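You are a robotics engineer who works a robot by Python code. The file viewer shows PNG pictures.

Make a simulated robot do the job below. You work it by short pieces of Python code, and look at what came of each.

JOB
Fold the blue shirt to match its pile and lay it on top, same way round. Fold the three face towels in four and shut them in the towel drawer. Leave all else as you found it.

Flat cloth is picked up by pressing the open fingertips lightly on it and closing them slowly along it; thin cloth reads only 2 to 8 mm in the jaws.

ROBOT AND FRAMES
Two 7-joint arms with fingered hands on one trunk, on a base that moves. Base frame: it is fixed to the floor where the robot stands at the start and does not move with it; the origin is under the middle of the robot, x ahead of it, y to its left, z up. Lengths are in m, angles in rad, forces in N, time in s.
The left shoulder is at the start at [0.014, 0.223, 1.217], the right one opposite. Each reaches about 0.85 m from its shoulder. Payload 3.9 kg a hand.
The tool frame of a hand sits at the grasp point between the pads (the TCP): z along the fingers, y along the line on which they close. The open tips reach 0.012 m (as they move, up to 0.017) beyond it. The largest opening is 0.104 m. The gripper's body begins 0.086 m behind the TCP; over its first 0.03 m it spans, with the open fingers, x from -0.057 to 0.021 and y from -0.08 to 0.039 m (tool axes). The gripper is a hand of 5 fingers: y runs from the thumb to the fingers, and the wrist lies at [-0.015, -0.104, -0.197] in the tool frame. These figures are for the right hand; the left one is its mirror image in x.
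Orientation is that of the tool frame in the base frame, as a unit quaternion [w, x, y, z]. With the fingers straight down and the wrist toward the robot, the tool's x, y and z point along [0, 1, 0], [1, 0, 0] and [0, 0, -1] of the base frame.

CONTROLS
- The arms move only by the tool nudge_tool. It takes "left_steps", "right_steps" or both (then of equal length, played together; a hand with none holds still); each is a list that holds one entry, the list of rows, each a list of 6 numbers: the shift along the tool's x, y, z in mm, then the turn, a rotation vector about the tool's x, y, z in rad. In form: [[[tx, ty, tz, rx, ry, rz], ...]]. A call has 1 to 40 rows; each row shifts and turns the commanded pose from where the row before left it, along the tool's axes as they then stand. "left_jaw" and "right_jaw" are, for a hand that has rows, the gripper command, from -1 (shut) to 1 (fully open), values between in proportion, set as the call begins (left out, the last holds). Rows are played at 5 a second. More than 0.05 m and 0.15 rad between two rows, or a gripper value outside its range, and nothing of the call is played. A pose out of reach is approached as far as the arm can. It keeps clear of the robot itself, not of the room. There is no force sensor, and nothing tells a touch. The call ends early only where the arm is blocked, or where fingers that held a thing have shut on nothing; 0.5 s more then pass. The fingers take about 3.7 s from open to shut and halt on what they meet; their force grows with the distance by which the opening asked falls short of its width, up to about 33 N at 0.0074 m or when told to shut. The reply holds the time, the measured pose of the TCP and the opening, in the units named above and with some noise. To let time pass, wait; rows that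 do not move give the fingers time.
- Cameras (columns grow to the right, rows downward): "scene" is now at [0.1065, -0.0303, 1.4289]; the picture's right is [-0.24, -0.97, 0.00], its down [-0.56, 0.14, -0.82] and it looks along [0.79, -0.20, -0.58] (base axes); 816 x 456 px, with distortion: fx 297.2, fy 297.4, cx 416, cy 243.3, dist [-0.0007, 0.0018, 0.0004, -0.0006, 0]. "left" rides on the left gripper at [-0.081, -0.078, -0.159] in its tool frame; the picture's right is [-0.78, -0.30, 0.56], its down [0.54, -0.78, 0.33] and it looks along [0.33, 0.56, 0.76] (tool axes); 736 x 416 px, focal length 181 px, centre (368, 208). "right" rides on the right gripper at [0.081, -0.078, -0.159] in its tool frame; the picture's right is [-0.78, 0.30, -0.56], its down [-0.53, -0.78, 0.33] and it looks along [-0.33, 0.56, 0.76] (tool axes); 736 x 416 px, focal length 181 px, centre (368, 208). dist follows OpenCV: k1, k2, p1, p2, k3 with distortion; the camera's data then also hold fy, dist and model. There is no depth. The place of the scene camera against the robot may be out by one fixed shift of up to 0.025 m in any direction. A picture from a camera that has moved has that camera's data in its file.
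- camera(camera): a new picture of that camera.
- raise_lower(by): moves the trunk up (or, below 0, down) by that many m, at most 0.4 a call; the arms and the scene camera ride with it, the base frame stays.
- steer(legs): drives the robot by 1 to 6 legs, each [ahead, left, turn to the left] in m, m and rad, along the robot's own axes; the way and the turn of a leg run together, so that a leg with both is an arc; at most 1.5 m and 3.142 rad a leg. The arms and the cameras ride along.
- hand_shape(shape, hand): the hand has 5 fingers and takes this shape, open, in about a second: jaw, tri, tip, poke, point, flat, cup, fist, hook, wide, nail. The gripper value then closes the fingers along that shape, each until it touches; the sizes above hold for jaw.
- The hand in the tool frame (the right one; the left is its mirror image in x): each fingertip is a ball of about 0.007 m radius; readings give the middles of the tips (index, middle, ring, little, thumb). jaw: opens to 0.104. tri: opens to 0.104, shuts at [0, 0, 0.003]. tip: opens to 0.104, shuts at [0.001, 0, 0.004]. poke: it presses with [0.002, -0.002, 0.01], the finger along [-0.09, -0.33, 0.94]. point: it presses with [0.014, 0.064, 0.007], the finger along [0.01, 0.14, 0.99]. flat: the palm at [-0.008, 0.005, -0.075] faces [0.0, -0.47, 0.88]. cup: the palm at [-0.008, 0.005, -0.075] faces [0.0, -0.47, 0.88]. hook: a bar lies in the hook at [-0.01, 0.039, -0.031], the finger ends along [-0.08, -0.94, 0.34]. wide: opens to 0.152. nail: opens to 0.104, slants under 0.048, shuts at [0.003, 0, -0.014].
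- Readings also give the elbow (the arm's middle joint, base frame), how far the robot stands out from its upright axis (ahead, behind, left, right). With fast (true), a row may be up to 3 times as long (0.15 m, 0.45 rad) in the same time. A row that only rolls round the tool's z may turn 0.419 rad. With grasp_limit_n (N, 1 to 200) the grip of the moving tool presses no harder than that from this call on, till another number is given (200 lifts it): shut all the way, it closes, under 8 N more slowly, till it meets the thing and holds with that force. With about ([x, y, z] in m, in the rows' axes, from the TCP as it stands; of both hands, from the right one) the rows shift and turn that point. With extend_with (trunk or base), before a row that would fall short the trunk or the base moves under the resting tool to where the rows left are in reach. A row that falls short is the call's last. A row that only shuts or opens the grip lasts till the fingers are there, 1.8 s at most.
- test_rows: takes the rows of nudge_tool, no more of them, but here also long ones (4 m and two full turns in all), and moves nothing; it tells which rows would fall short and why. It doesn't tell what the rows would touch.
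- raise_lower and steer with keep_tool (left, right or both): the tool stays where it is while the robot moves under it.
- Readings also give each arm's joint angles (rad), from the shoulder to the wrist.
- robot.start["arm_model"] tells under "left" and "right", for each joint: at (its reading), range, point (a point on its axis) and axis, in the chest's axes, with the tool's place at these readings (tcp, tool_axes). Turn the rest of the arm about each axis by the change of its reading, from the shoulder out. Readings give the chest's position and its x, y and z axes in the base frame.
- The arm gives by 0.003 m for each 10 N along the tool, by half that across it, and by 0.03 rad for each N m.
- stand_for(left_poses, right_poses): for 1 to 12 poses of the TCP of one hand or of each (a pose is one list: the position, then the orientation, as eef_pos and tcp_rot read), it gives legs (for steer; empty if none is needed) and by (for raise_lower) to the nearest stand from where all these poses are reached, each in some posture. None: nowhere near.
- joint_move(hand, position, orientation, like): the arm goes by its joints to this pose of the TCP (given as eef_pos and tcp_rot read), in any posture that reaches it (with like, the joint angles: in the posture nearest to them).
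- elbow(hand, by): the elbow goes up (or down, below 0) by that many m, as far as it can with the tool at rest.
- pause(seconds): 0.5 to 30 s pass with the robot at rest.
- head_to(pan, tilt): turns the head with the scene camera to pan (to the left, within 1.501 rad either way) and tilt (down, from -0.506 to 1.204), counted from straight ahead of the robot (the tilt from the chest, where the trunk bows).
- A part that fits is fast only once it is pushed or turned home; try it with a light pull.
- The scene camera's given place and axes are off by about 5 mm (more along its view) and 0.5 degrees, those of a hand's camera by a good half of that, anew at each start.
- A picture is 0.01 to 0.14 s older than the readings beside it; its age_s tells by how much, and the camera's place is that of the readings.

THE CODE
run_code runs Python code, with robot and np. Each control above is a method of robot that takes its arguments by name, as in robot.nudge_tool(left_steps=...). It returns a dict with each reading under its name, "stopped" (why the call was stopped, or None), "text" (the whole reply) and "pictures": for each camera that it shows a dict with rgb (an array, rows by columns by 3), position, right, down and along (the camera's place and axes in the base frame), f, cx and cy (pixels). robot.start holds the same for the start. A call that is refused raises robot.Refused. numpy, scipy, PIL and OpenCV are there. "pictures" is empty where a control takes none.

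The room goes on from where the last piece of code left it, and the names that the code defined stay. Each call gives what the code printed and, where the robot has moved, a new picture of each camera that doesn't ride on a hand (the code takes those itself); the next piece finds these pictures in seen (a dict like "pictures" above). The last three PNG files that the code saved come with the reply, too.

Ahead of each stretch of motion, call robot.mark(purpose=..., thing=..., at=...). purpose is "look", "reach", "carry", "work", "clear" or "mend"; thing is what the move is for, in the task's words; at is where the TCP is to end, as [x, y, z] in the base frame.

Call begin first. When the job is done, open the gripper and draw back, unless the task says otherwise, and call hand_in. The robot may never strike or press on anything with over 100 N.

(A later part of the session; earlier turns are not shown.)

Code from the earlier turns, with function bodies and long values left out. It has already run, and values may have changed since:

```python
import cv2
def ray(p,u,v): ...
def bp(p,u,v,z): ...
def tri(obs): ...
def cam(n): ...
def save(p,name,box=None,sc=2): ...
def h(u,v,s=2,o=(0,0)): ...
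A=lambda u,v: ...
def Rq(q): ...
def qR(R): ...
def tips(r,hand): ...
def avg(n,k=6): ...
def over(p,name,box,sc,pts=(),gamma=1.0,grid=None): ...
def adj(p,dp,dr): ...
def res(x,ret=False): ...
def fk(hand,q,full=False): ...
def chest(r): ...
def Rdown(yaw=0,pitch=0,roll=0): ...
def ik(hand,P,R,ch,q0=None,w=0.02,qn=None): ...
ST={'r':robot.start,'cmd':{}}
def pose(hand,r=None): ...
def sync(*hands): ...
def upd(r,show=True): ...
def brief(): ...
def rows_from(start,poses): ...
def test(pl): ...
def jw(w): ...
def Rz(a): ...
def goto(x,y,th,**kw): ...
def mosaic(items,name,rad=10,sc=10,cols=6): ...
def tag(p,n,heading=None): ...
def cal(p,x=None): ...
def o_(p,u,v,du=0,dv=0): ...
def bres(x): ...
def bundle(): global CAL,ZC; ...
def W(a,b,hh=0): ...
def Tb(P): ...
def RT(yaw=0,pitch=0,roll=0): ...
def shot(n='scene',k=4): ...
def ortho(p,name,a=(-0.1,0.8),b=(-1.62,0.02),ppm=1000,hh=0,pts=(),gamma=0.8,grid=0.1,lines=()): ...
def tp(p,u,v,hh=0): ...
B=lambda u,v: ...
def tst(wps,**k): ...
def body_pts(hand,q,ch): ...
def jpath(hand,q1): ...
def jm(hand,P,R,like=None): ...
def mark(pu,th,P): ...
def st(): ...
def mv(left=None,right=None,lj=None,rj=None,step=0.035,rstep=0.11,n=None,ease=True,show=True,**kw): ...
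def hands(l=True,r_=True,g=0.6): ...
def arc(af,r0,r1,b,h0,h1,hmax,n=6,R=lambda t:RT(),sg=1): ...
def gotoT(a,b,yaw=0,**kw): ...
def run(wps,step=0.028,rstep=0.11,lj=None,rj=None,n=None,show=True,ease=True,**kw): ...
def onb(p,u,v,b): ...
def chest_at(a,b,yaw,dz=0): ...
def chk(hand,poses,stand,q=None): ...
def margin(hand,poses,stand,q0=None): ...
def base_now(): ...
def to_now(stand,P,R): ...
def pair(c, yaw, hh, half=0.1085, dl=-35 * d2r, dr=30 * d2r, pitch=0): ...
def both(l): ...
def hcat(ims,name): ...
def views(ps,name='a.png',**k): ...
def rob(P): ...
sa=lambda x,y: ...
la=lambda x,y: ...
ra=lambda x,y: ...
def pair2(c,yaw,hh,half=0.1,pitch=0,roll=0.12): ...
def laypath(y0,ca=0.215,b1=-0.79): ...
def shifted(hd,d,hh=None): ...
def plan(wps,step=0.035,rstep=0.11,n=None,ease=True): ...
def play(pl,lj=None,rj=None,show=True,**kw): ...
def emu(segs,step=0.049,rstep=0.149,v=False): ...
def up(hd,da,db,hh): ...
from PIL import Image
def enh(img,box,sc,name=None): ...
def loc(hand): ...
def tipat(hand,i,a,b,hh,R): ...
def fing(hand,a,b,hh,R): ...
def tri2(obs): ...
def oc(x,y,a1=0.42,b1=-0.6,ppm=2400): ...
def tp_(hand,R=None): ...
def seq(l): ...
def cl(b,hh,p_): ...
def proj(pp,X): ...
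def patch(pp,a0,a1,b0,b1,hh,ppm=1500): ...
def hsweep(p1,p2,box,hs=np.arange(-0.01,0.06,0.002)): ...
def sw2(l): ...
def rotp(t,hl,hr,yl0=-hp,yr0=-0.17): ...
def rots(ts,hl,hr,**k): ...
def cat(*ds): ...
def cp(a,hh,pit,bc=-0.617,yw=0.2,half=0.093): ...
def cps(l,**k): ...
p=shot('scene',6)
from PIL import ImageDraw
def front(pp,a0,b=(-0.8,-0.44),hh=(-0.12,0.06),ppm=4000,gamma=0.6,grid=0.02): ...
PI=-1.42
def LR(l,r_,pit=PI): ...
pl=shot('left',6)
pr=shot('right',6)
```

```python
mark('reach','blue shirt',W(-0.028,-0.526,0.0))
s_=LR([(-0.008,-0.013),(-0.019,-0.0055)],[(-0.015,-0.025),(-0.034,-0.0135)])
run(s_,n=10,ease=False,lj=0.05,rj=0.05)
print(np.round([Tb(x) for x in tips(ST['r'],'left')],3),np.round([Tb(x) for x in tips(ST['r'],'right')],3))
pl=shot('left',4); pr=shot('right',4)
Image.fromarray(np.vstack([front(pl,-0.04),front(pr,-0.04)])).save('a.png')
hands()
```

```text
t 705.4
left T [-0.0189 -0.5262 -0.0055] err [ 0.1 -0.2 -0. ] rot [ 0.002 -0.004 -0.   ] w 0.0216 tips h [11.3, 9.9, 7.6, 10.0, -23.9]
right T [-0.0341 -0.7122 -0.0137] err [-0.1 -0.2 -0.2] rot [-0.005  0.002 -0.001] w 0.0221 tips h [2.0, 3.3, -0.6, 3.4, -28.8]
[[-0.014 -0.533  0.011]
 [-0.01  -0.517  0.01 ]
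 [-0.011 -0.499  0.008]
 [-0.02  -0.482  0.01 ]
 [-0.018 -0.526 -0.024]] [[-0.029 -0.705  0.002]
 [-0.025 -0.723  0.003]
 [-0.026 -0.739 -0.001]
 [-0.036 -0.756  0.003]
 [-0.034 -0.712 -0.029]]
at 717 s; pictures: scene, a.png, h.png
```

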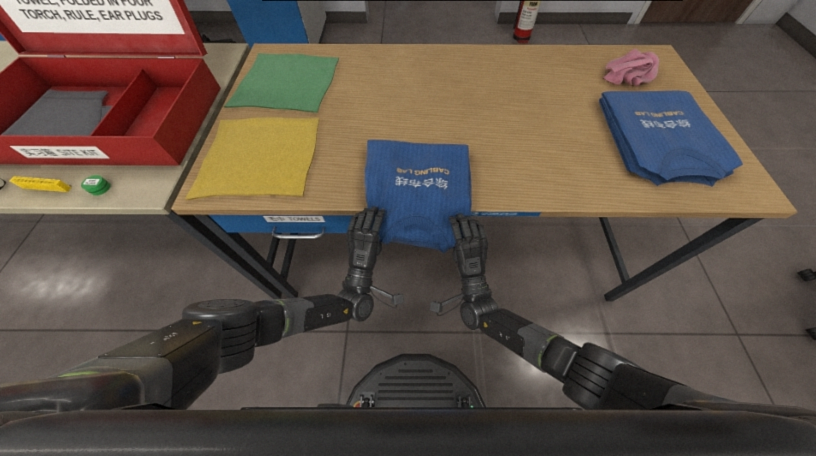

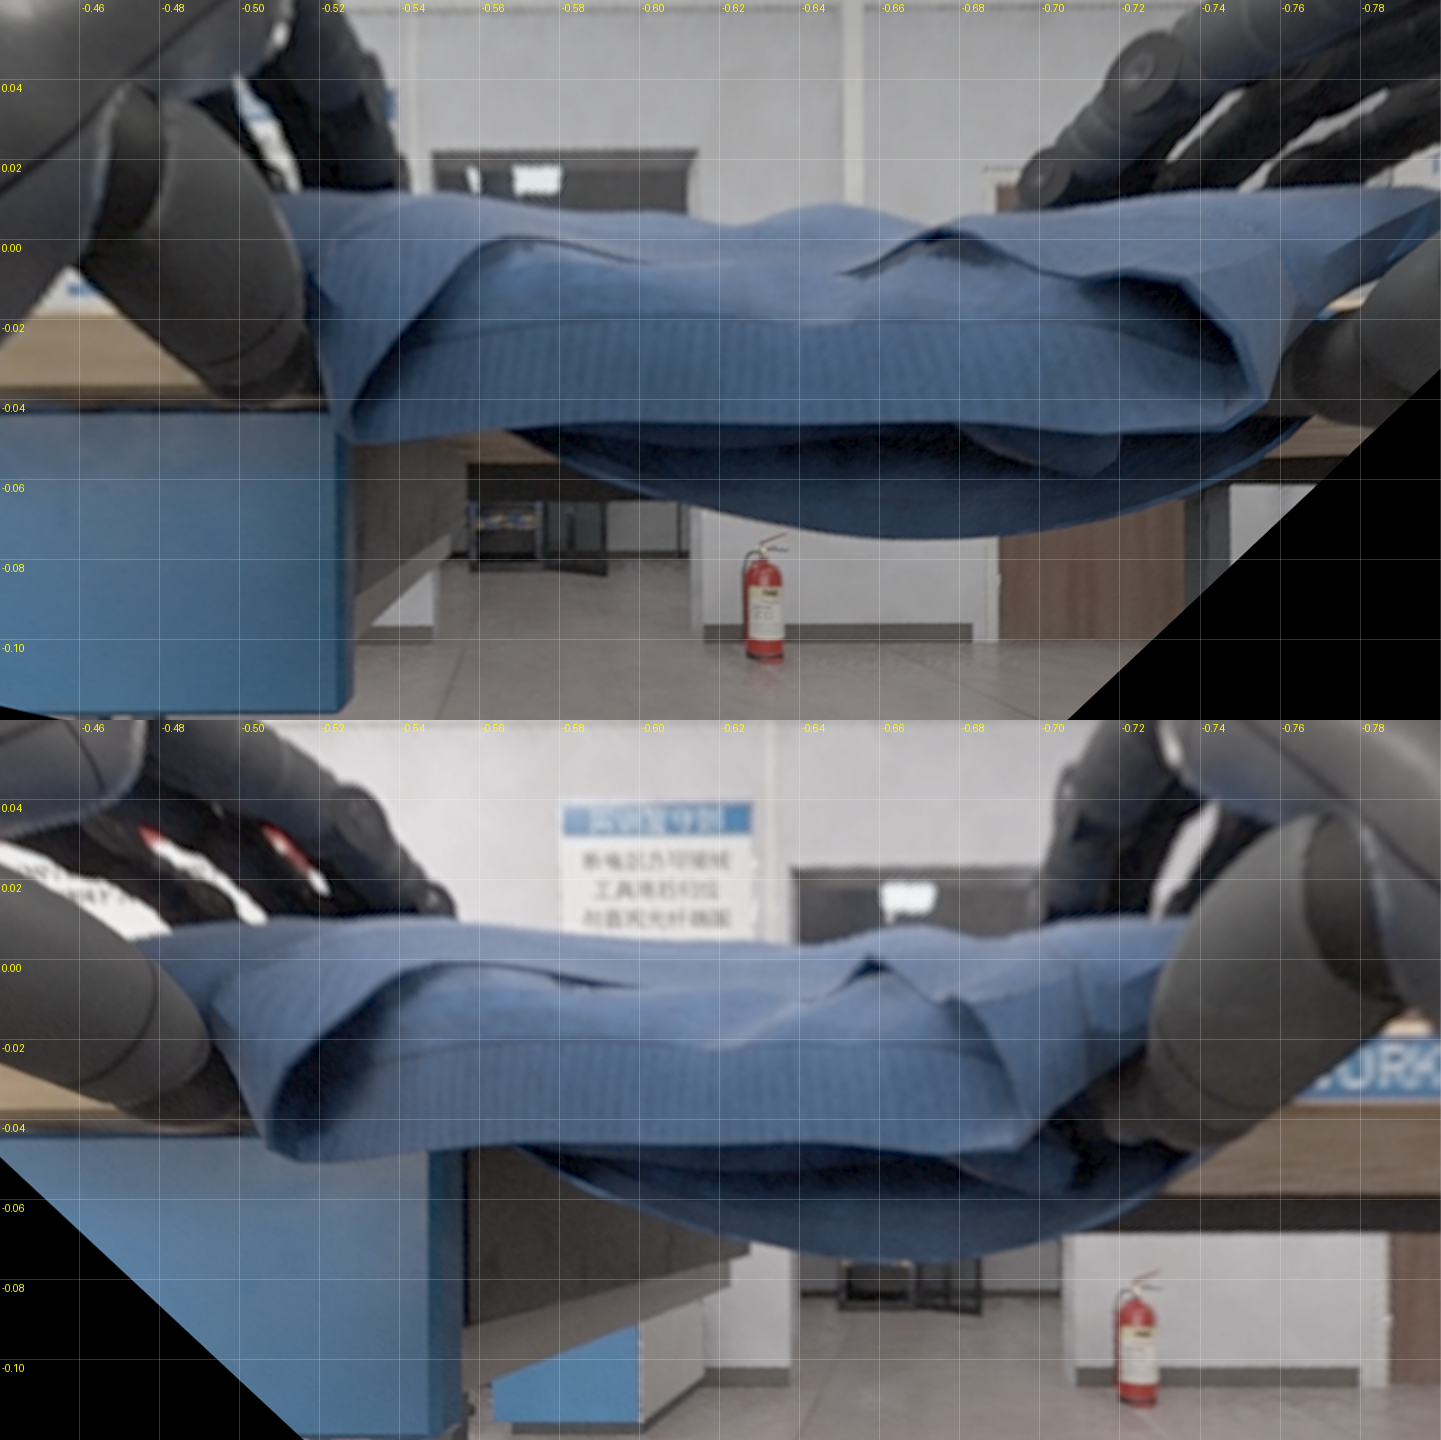

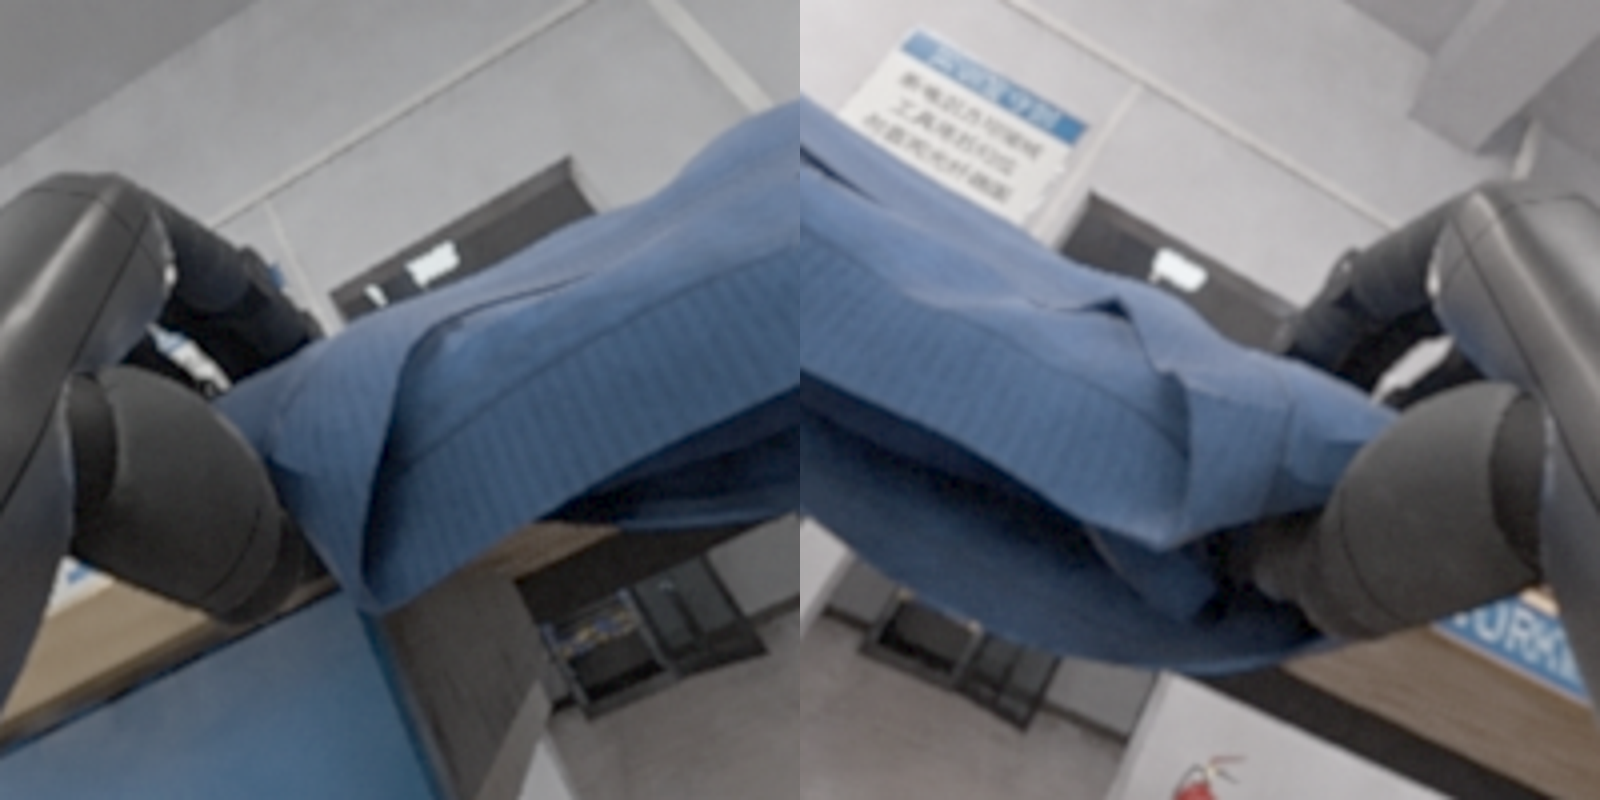

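```python
import time
brief()
hands()
```

```text
t 705.4 stopped None base [0.1368, -0.7737, -0.052] chest [0.1107, -0.7718, 1.2178] out [0.52, 0.35, 0.36, 0.37]
  left [0.6394, -0.7128, 0.7785] w 0.0216 err [ 0.  -0.2 -0. ] q [0.543, 0.279, -1.639, 0.857, -1.665, -1.504, 2.663] el [0.327, -0.489, 0.941]
  right [0.6132, -0.8976, 0.7703] w 0.0221 err [-0.1 -0.2 -0.2] q [0.278, 0.246, -1.044, 0.876, -2.211, -1.295, 2.749] el [0.228, -1.065, 0.91]
at 723 s; pictures: h.png
```

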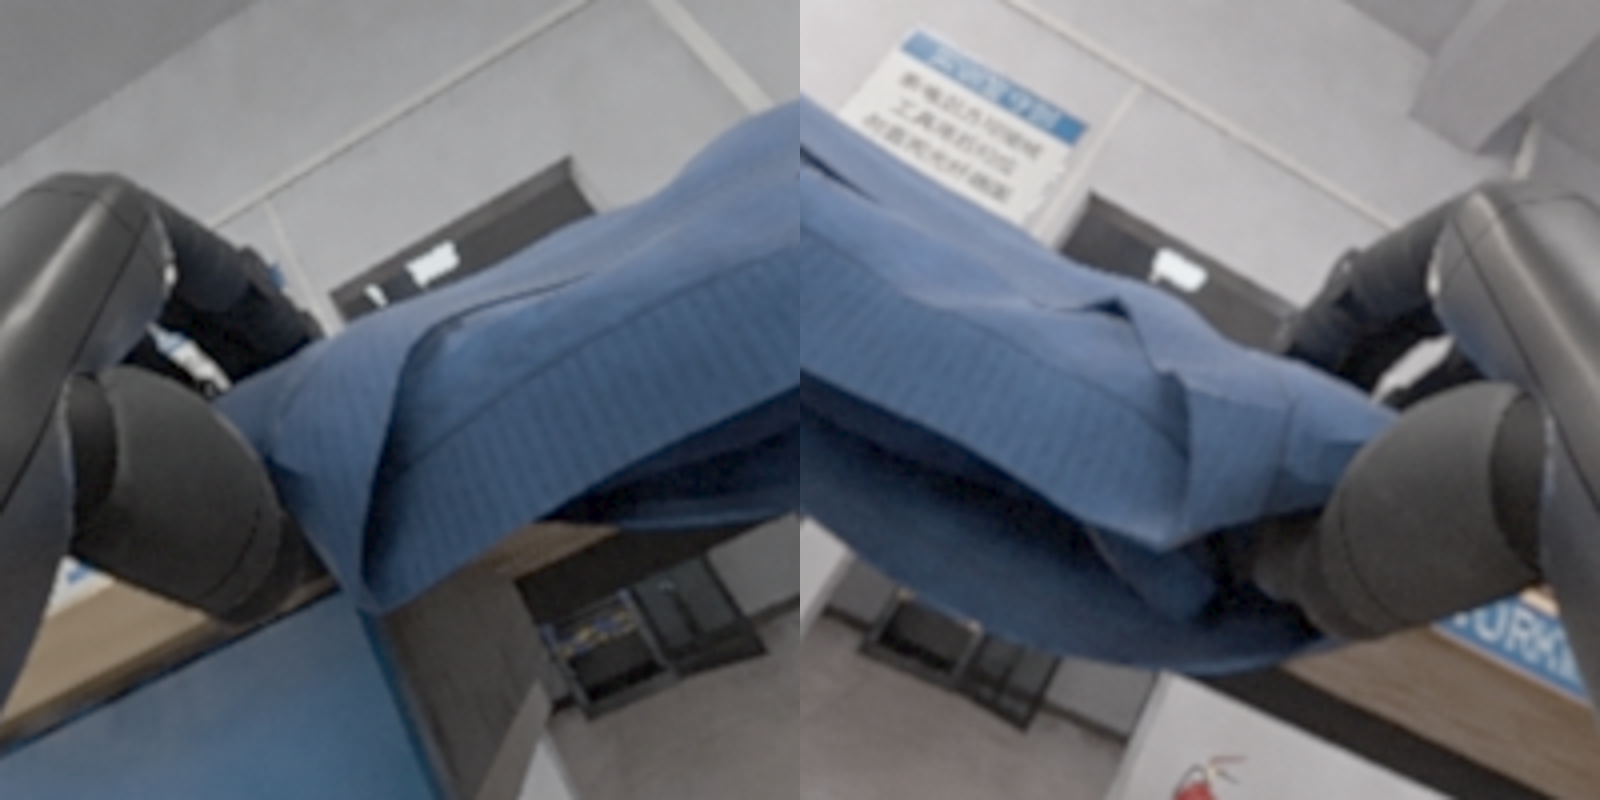

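```python
pl=shot('left',4); pr=shot('right',4); ps=shot('scene',4)
r=ST['r']
over(pl,'a.png',(280,100,736,400),3.4,list(tips(r,'left'))+list(tips(r,'right')),0.55)
over(pr,'b.png',(0,100,456,400),3.4,list(tips(r,'left'))+list(tips(r,'right')),0.55)
over(ps,'c.png',(260,120,580,380),4.5,[],0.7)
for hd in('left','right'): print(hd,np.round([Tb(x) for x in tips(r,hd)],4))
print(Tb(pl['position']),Tb(pr['position']))
```

```text
left [[-0.0143 -0.5334  0.0113]
 [-0.0104 -0.5169  0.0099]
 [-0.0106 -0.4991  0.0076]
 [-0.0202 -0.4819  0.01  ]
 [-0.0183 -0.5255 -0.0239]]
right [[-0.0292 -0.7049  0.002 ]
 [-0.0253 -0.7226  0.0033]
 [-0.0265 -0.7393 -0.0006]
 [-0.0357 -0.7559  0.0034]
 [-0.0342 -0.7117 -0.0288]]
[-0.2016 -0.5713 -0.0605] [-0.2114 -0.667  -0.0641]
at 732 s; pictures: a.png, b.png, c.png
```

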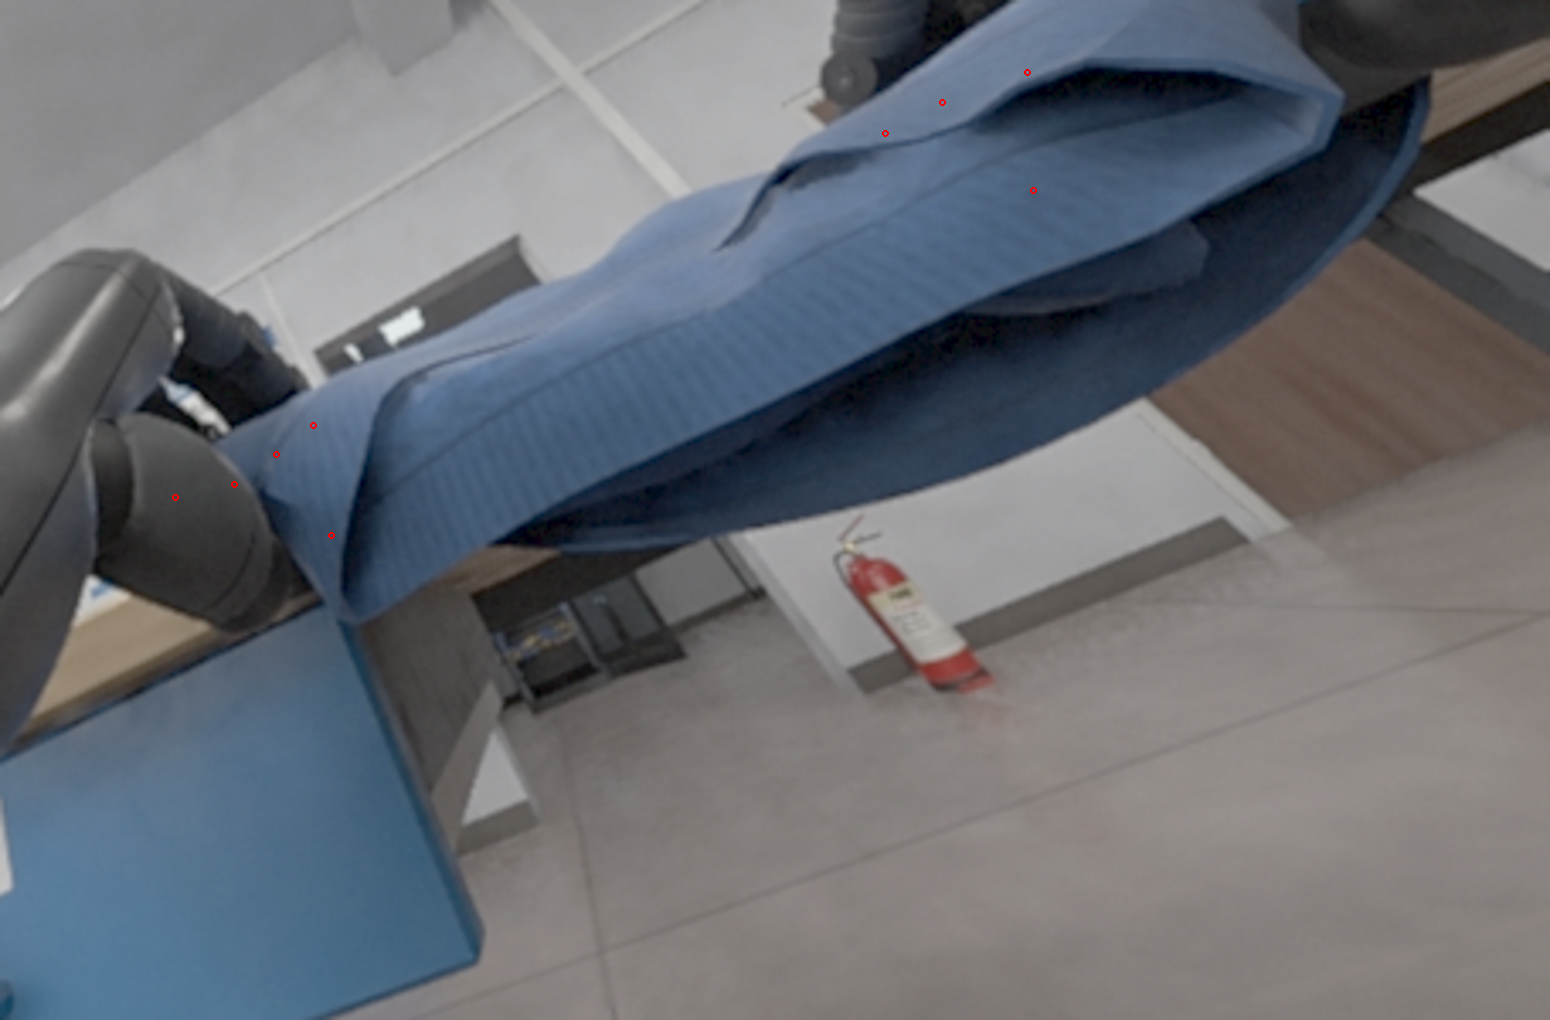

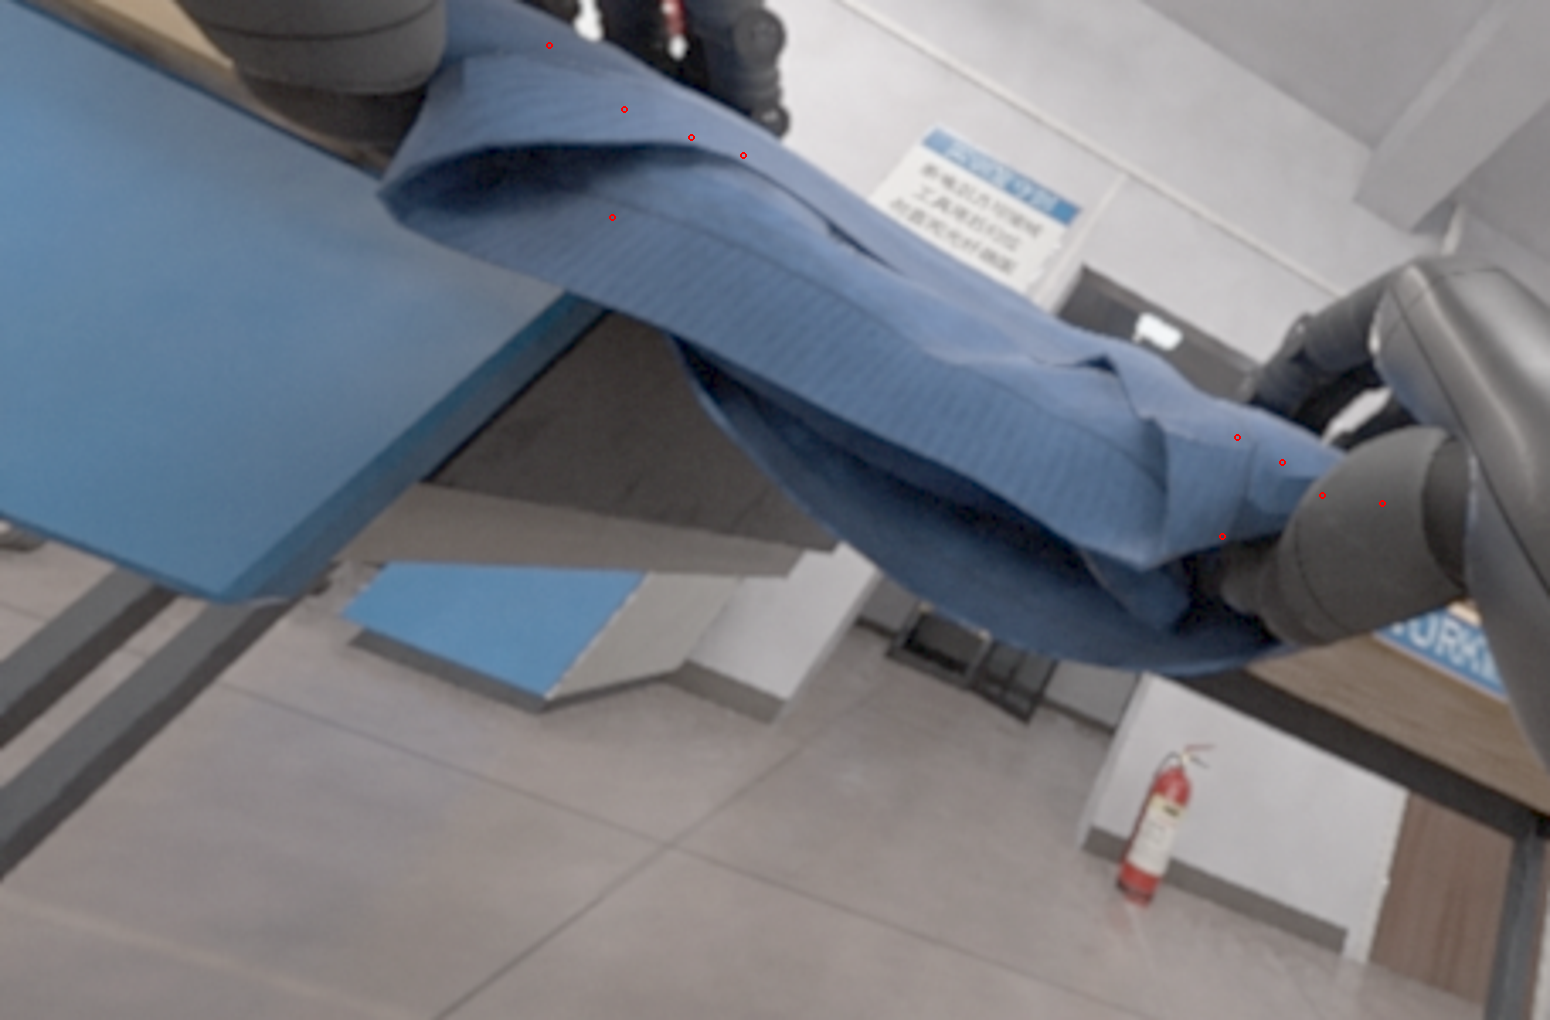

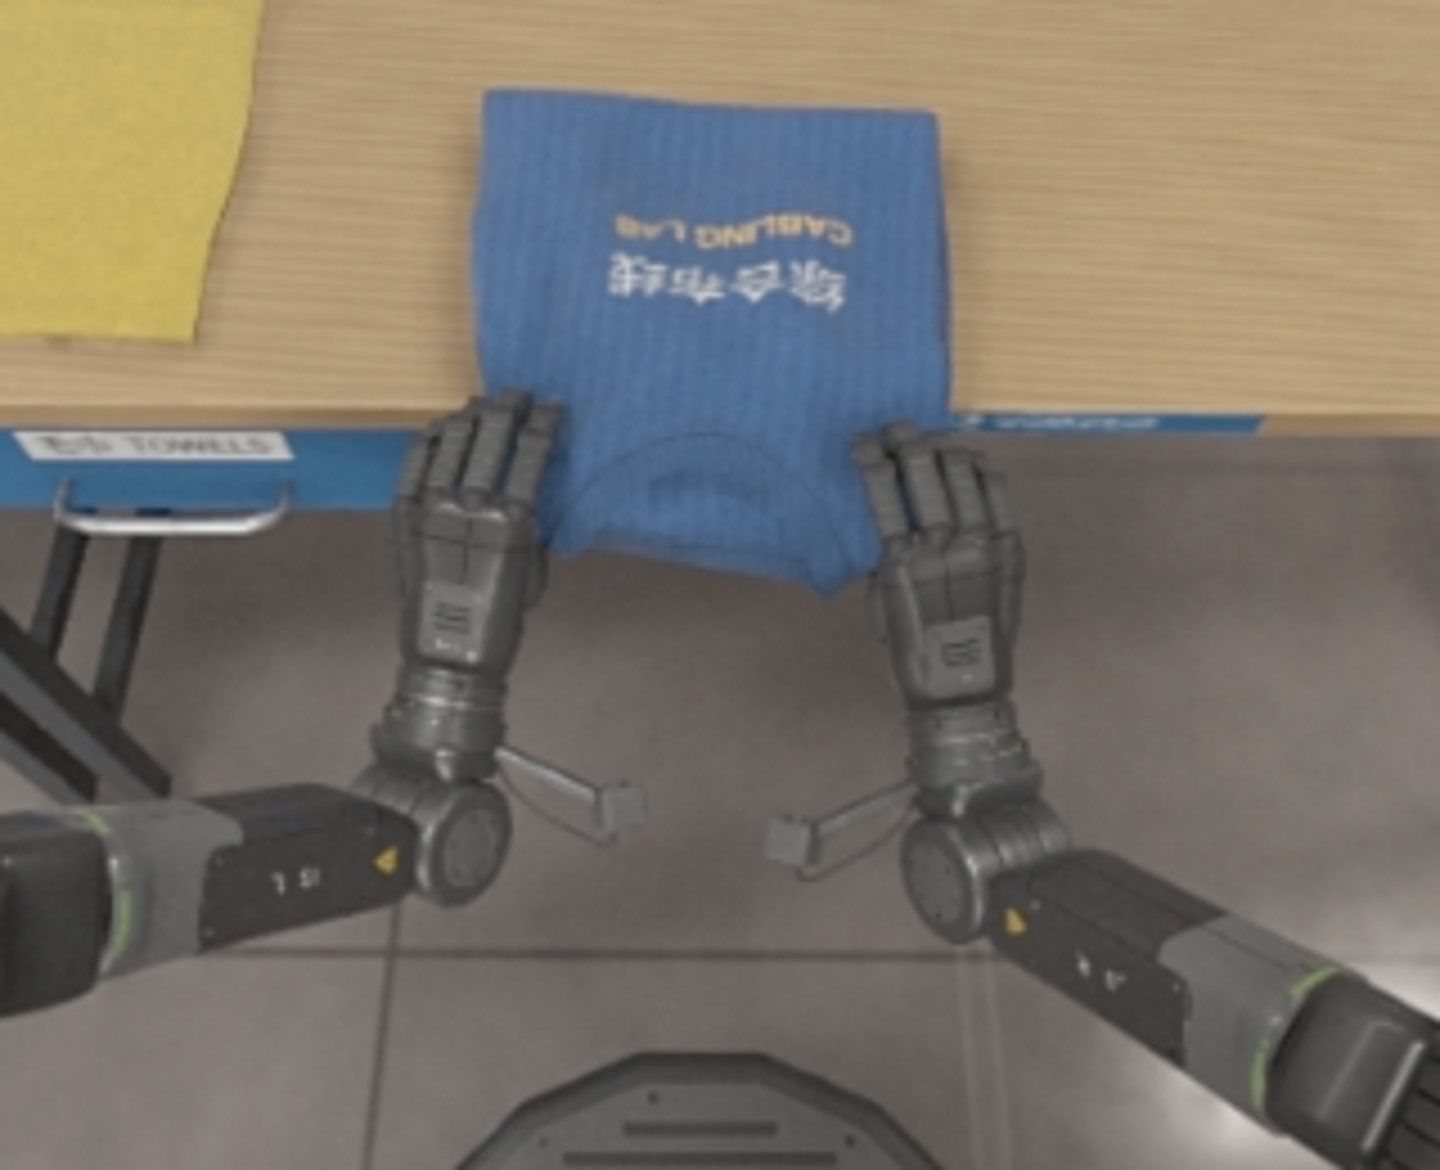

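```python
pl=shot('left',12); pr=shot('right',12)
def big(p,box,sc,name,g=0.42,pts=()):
    a=p['rgb'].astype(np.float32)
    x0,y0,x1,y1=box
    c=cv2.resize(a[y0:y1,x0:x1],None,fx=sc,fy=sc,interpolation=cv2.INTER_CUBIC)
    c=np.clip(c/np.percentile(c,97),0,1)**g*255
    im=Image.fromarray(c.astype(np.uint8)); d=ImageDraw.Draw(im)
    for u in range((x0//20+1)*20,x1,20):
        x=(u-x0+.5)*sc; d.line([x,0,x,8],fill=(255,255,0)); d.text((x+2,8),str(u),fill=(255,255,0))
    for v in range((y0//20+1)*20,y1,20):
        y=(v-y0+.5)*sc; d.line([0,y,8,y],fill=(255,255,0)); d.text((10,y-4),str(v),fill=(255,255,0))
    if len(pts):
        for uv in proj(p,pts):
            x=(uv[0]-x0+.5)*sc;y=(uv[1]-y0+.5)*sc
            d.ellipse([x-3,y-3,x+3,y+3],outline=(255,0,0),width=2)
    im.save(name)
r=ST['r']; T_=[tips(r,'left')[4],tips(r,'right')[4]]
big(pl,(400,60,736,290),4.7,'a.png',pts=T_)
big(pr,(90,110,420,320),4.8,'b.png',pts=T_)
```

```text
at 732 s; pictures: a.png, b.png
```

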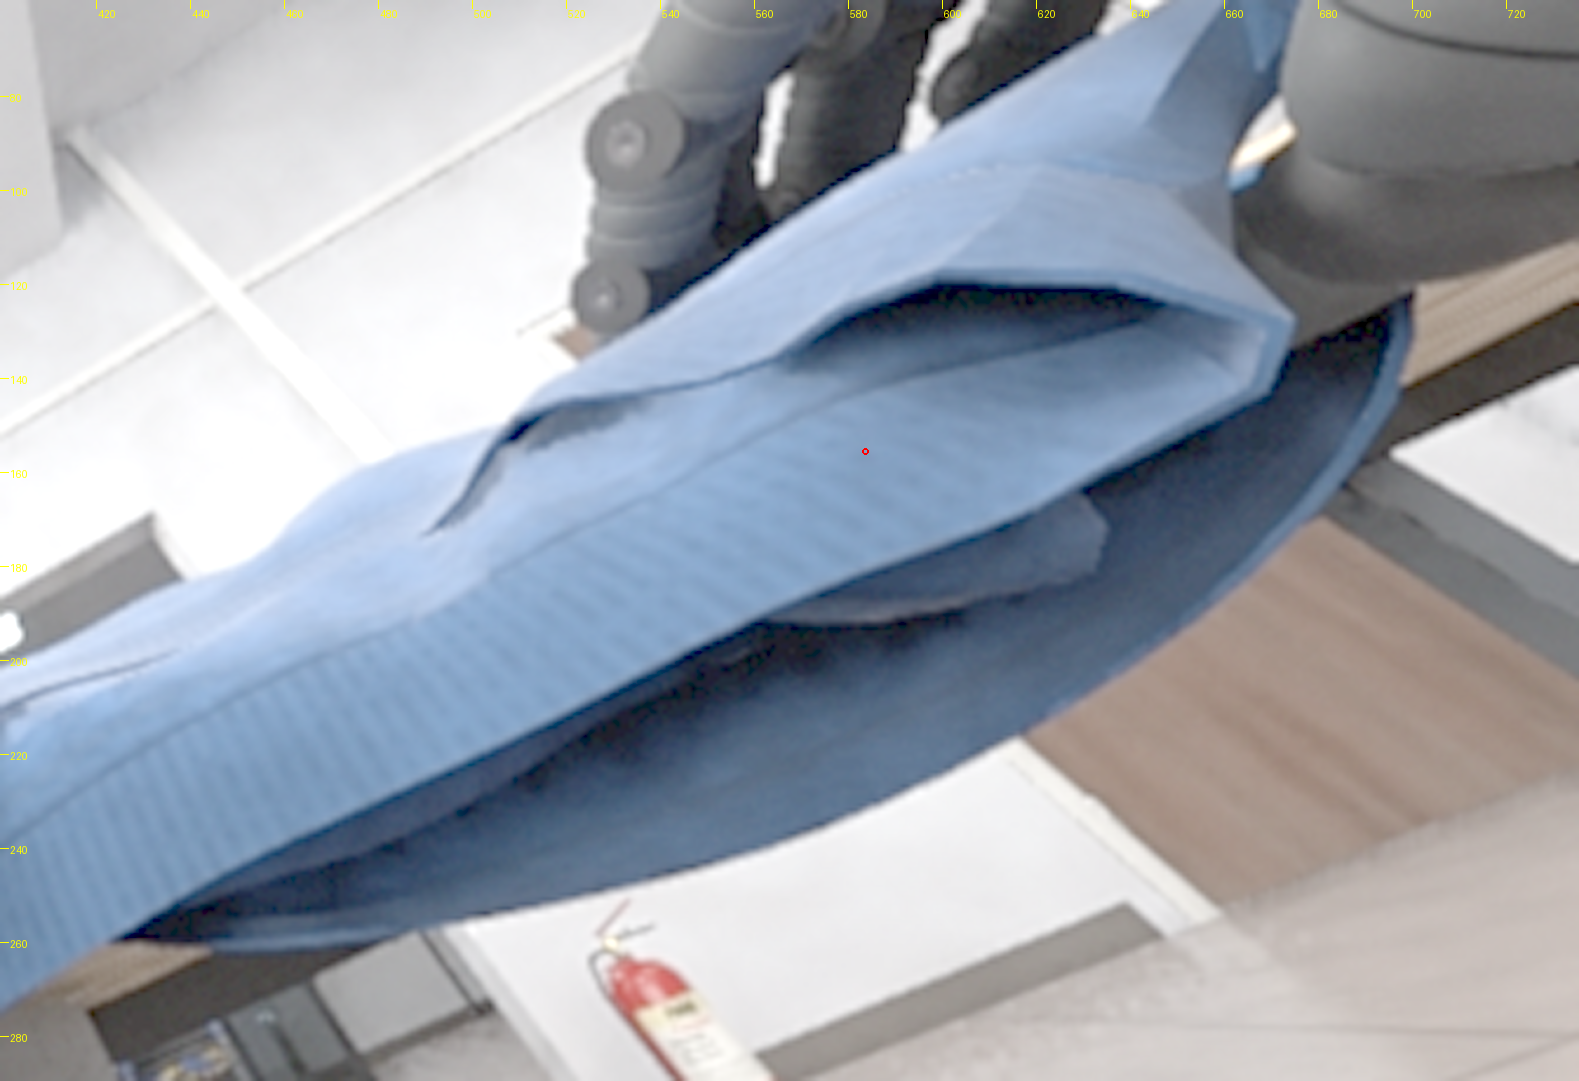

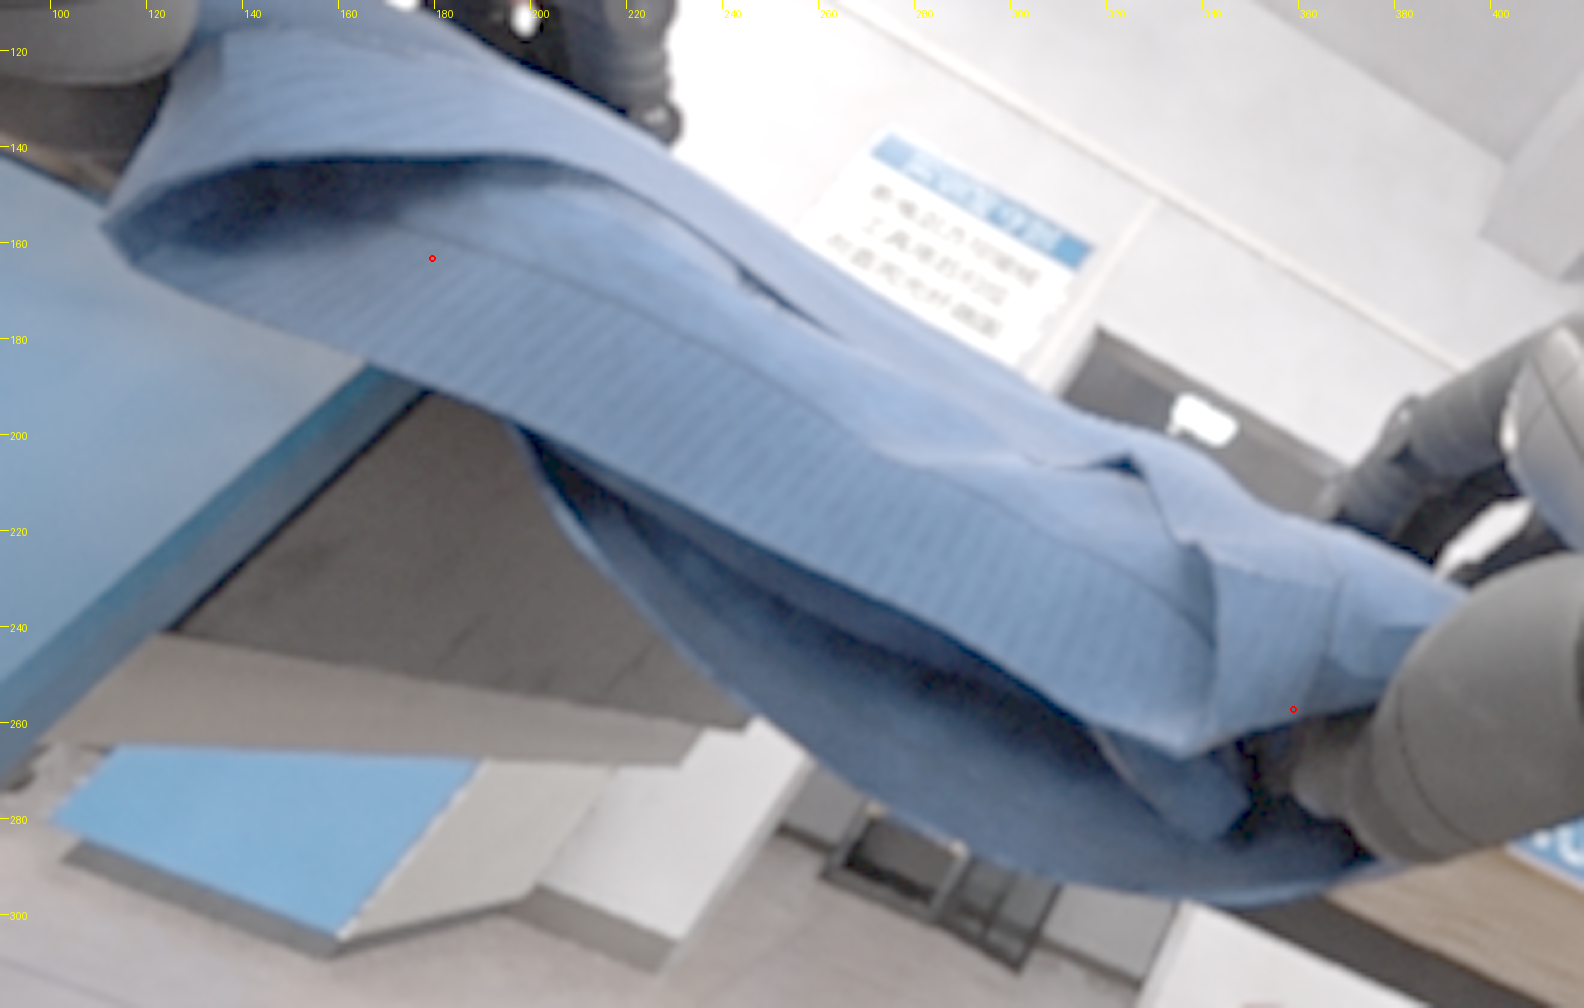

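```python
def px(x,y,box,sc): return (x/sc+box[0]-.5,y/sc+box[1]-.5)
BL=((400,60),4.7); BR=((90,110),4.8)
hl=np.array([px(x,y,*BL) for x,y in [(120,938),(200,948),(300,952),(420,934),(600,893),(800,836),(1020,737),(1200,622),(1320,515),(1380,430),(1405,380),(1413,300)]])
hr=np.array([px(x,y,*BR) for x,y in [(505,418),(540,492),(620,595),(745,715),(870,805),(1010,868),(1120,895),(1230,905),(1330,893),(1400,868)]])
def dens(c,n=30): 
    t=np.linspace(0,len(c)-1,(len(c)-1)*n+1); return np.stack([np.interp(t,np.arange(len(c)),c[:,i]) for i in(0,1)],1)
HL=dens(hl)
for u,v in hr:
    res=[]
    for q in HL:
        X,e=tri([(pl,*q),(pr,u,v)]); res.append((np.abs(e).sum(),Tb(X)))
    E=np.array([x[0] for x in res])
    loc=[i for i in range(len(E)) if (i==0 or E[i]<=E[i-1]) and (i==len(E)-1 or E[i]<E[i+1])]
    print((round(u),round(v)),[(round(E[i],1),np.round(res[i][1],3).tolist()) for i in loc if E[i]<6 and -0.12<res[i][1][0]<0.05][:4])
for nm,(a_,b_) in {'flap':((1100,560),(1225,830)),'flap2':((1105,520),(1248,800)),'neckR':((1290,330),(1190,750))}.items():
    X,e=tri([(pl,*px(*a_,*BL)),(pr,*px(*b_,*BR))]); print(nm,np.round(Tb(X),3),e)
Image.fromarray(np.vstack([front(pl,-0.025,b=(-0.82,-0.44),hh=(-0.09,0.04)),front(pr,-0.025,b=(-0.82,-0.44),hh=(-0.09,0.04))])).save('a.png')
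```

```text
(195, 197) []
(202, 212) []
(219, 233) []
(245, 258) []
(271, 277) []
(300, 290) []
(323, 296) []
(346, 298) []
(367, 296) []
(381, 290) []
flap [-0.052 -0.705 -0.057] [array([ -1.6, 453.3]), array([-0.7, 61.6])]
flap2 [-0.056 -0.705 -0.052] [array([ -2.7, 461.8]), array([-1.2, 72.1])]
neckR [-0.102 -0.685 -0.05 ] [array([  4.2, 548.5]), array([ 1.4, 73. ])]
at 732 s; pictures: a.png
```

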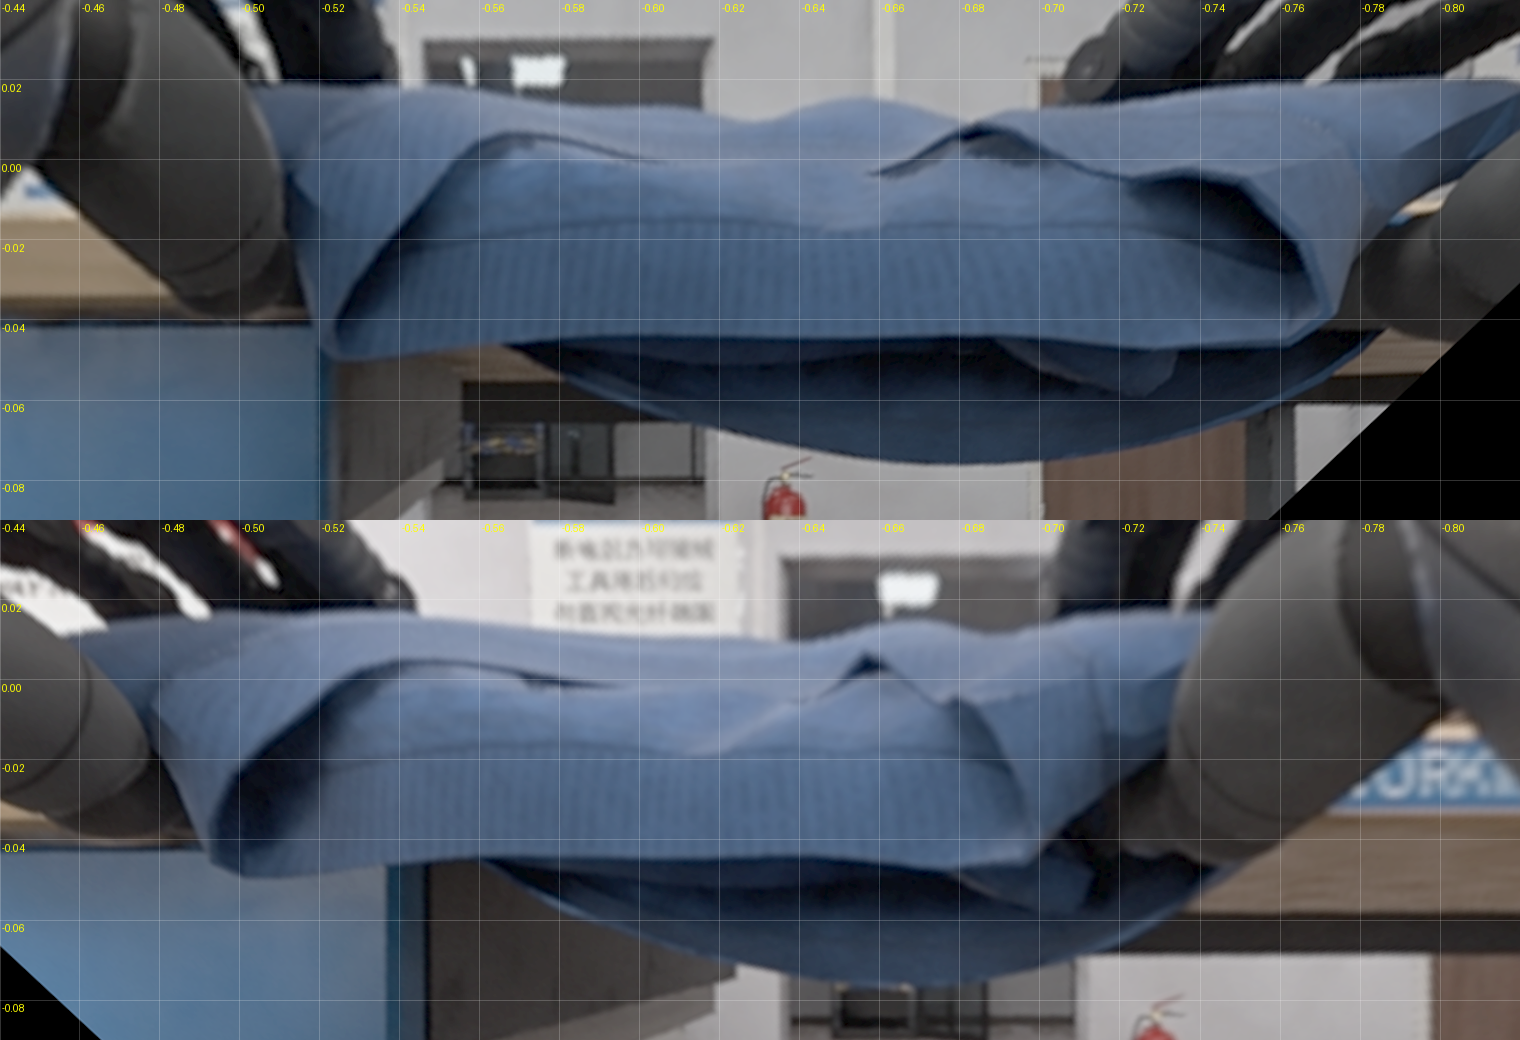

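```python
mark('reach','blue shirt',W(-0.028,-0.617,0.0))
run(LR([(-0.021,0.002)],[(-0.034,-0.003)]),n=6,lj=0,rj=0,ease=False)
brief(); hands()
```

```text
t 734.4
left T [-0.0213 -0.5265  0.003 ] err [-0.3 -0.5  1. ] rot [ 0.003 -0.005 -0.001] w 0.0031 tips h [14.8, 12.3, 8.8, 9.1, -1.3]
right T [-0.0337 -0.7121 -0.0027] err [ 0.3 -0.1  0.3] rot [-0.003  0.001 -0.001] w 0.0047 tips h [8.6, 7.9, 4.9, 5.7, -9.3]
t 734.4 stopped None base [0.1368, -0.7737, -0.052] chest [0.1103, -0.7717, 1.2175] out [0.52, 0.35, 0.37, 0.38]
  left [0.637, -0.713, 0.787] w 0.0031 err [-0.4 -0.5  1. ] q [0.562, 0.307, -1.667, 0.923, -1.637, -1.511, 2.627] el [0.331, -0.48, 0.945]
  right [0.6136, -0.8975, 0.7813] w 0.0047 err [ 0.3 -0.1  0.3] q [0.267, 0.276, -1.037, 0.951, -2.201, -1.262, 2.716] el [0.224, -1.074, 0.91]
at 739 s; pictures: scene, h.png
```

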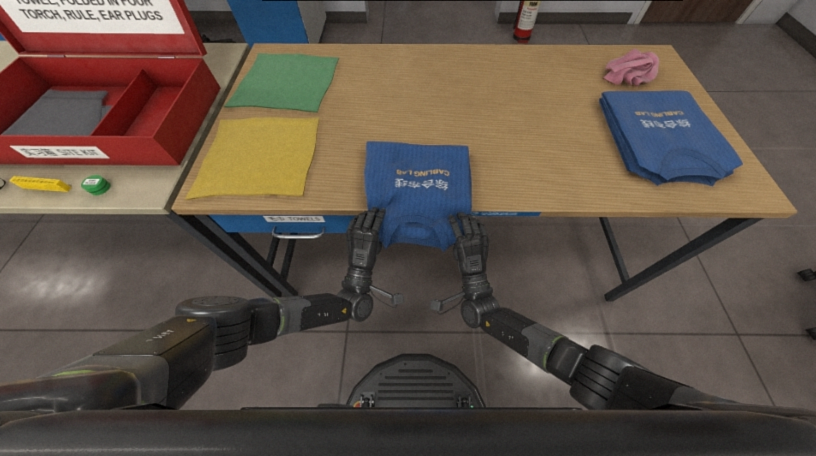

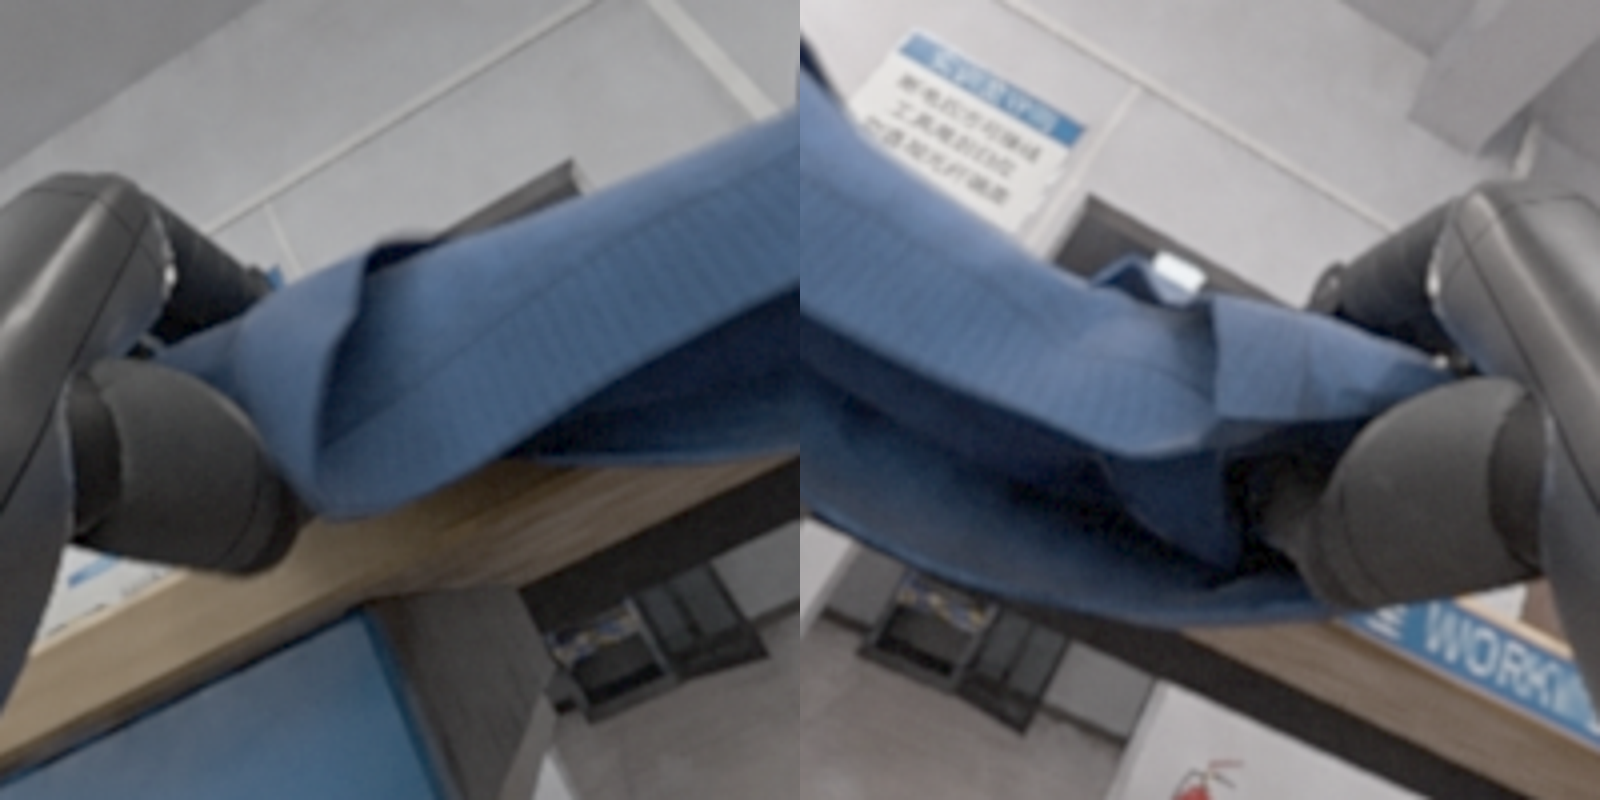

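```python
ps=shot('scene',6)
ortho(ps,'a.png',a=(-0.02,0.78),b=(-1.62,-1.05),ppm=1500,hh=0.026,grid=0.05)
ortho(ps,'b.png',a=(-0.15,0.32),b=(-0.85,-0.40),ppm=2000,hh=0.012,grid=0.05)
BC=-0.619
def cq(l,bc,dr=-0.013):
    return {'left':[(W(a,bc+0.093,hh),RT(-0.2,p)) for a,hh,p in l],'right':[(W(a+dr,bc-0.093,hh),RT(0.2,p)) for a,hh,p in l]}
S0=(-0.517,-0.617,0.0075)
lift=[(-0.005,0.05,-1.35),(0.05,0.17,-1.2),(0.12,0.27,-1.05),(0.16,0.35,-1.0)]
print(emu([(S0,cq(lift,BC))]))
for ar in(-0.25,-0.28,-0.31,-0.34):
    S1=(ar,-1.343,0)
    lay=[(0.44,0.35,-1.0),(0.44,0.29,-1.0),(0.36,0.23,-0.95),(0.26,0.14,-0.9),(0.18,0.055,-0.9),(0.06,0.06,-0.9),(0.03,0.12,-0.7)]
    print(ar,emu([(S0,cq(lift,BC)),(S1,cq(lay,-1.345))]))
```

```text
(9, 'every row is in reach')
-0.25 (21, 'every row is in reach')
-0.28 (22, 'every row is in reach')
-0.31 (22, 'every row is in reach')
-0.34 (23, 'every row is in reach')
at 750 s; pictures: scene, a.png, b.png
```

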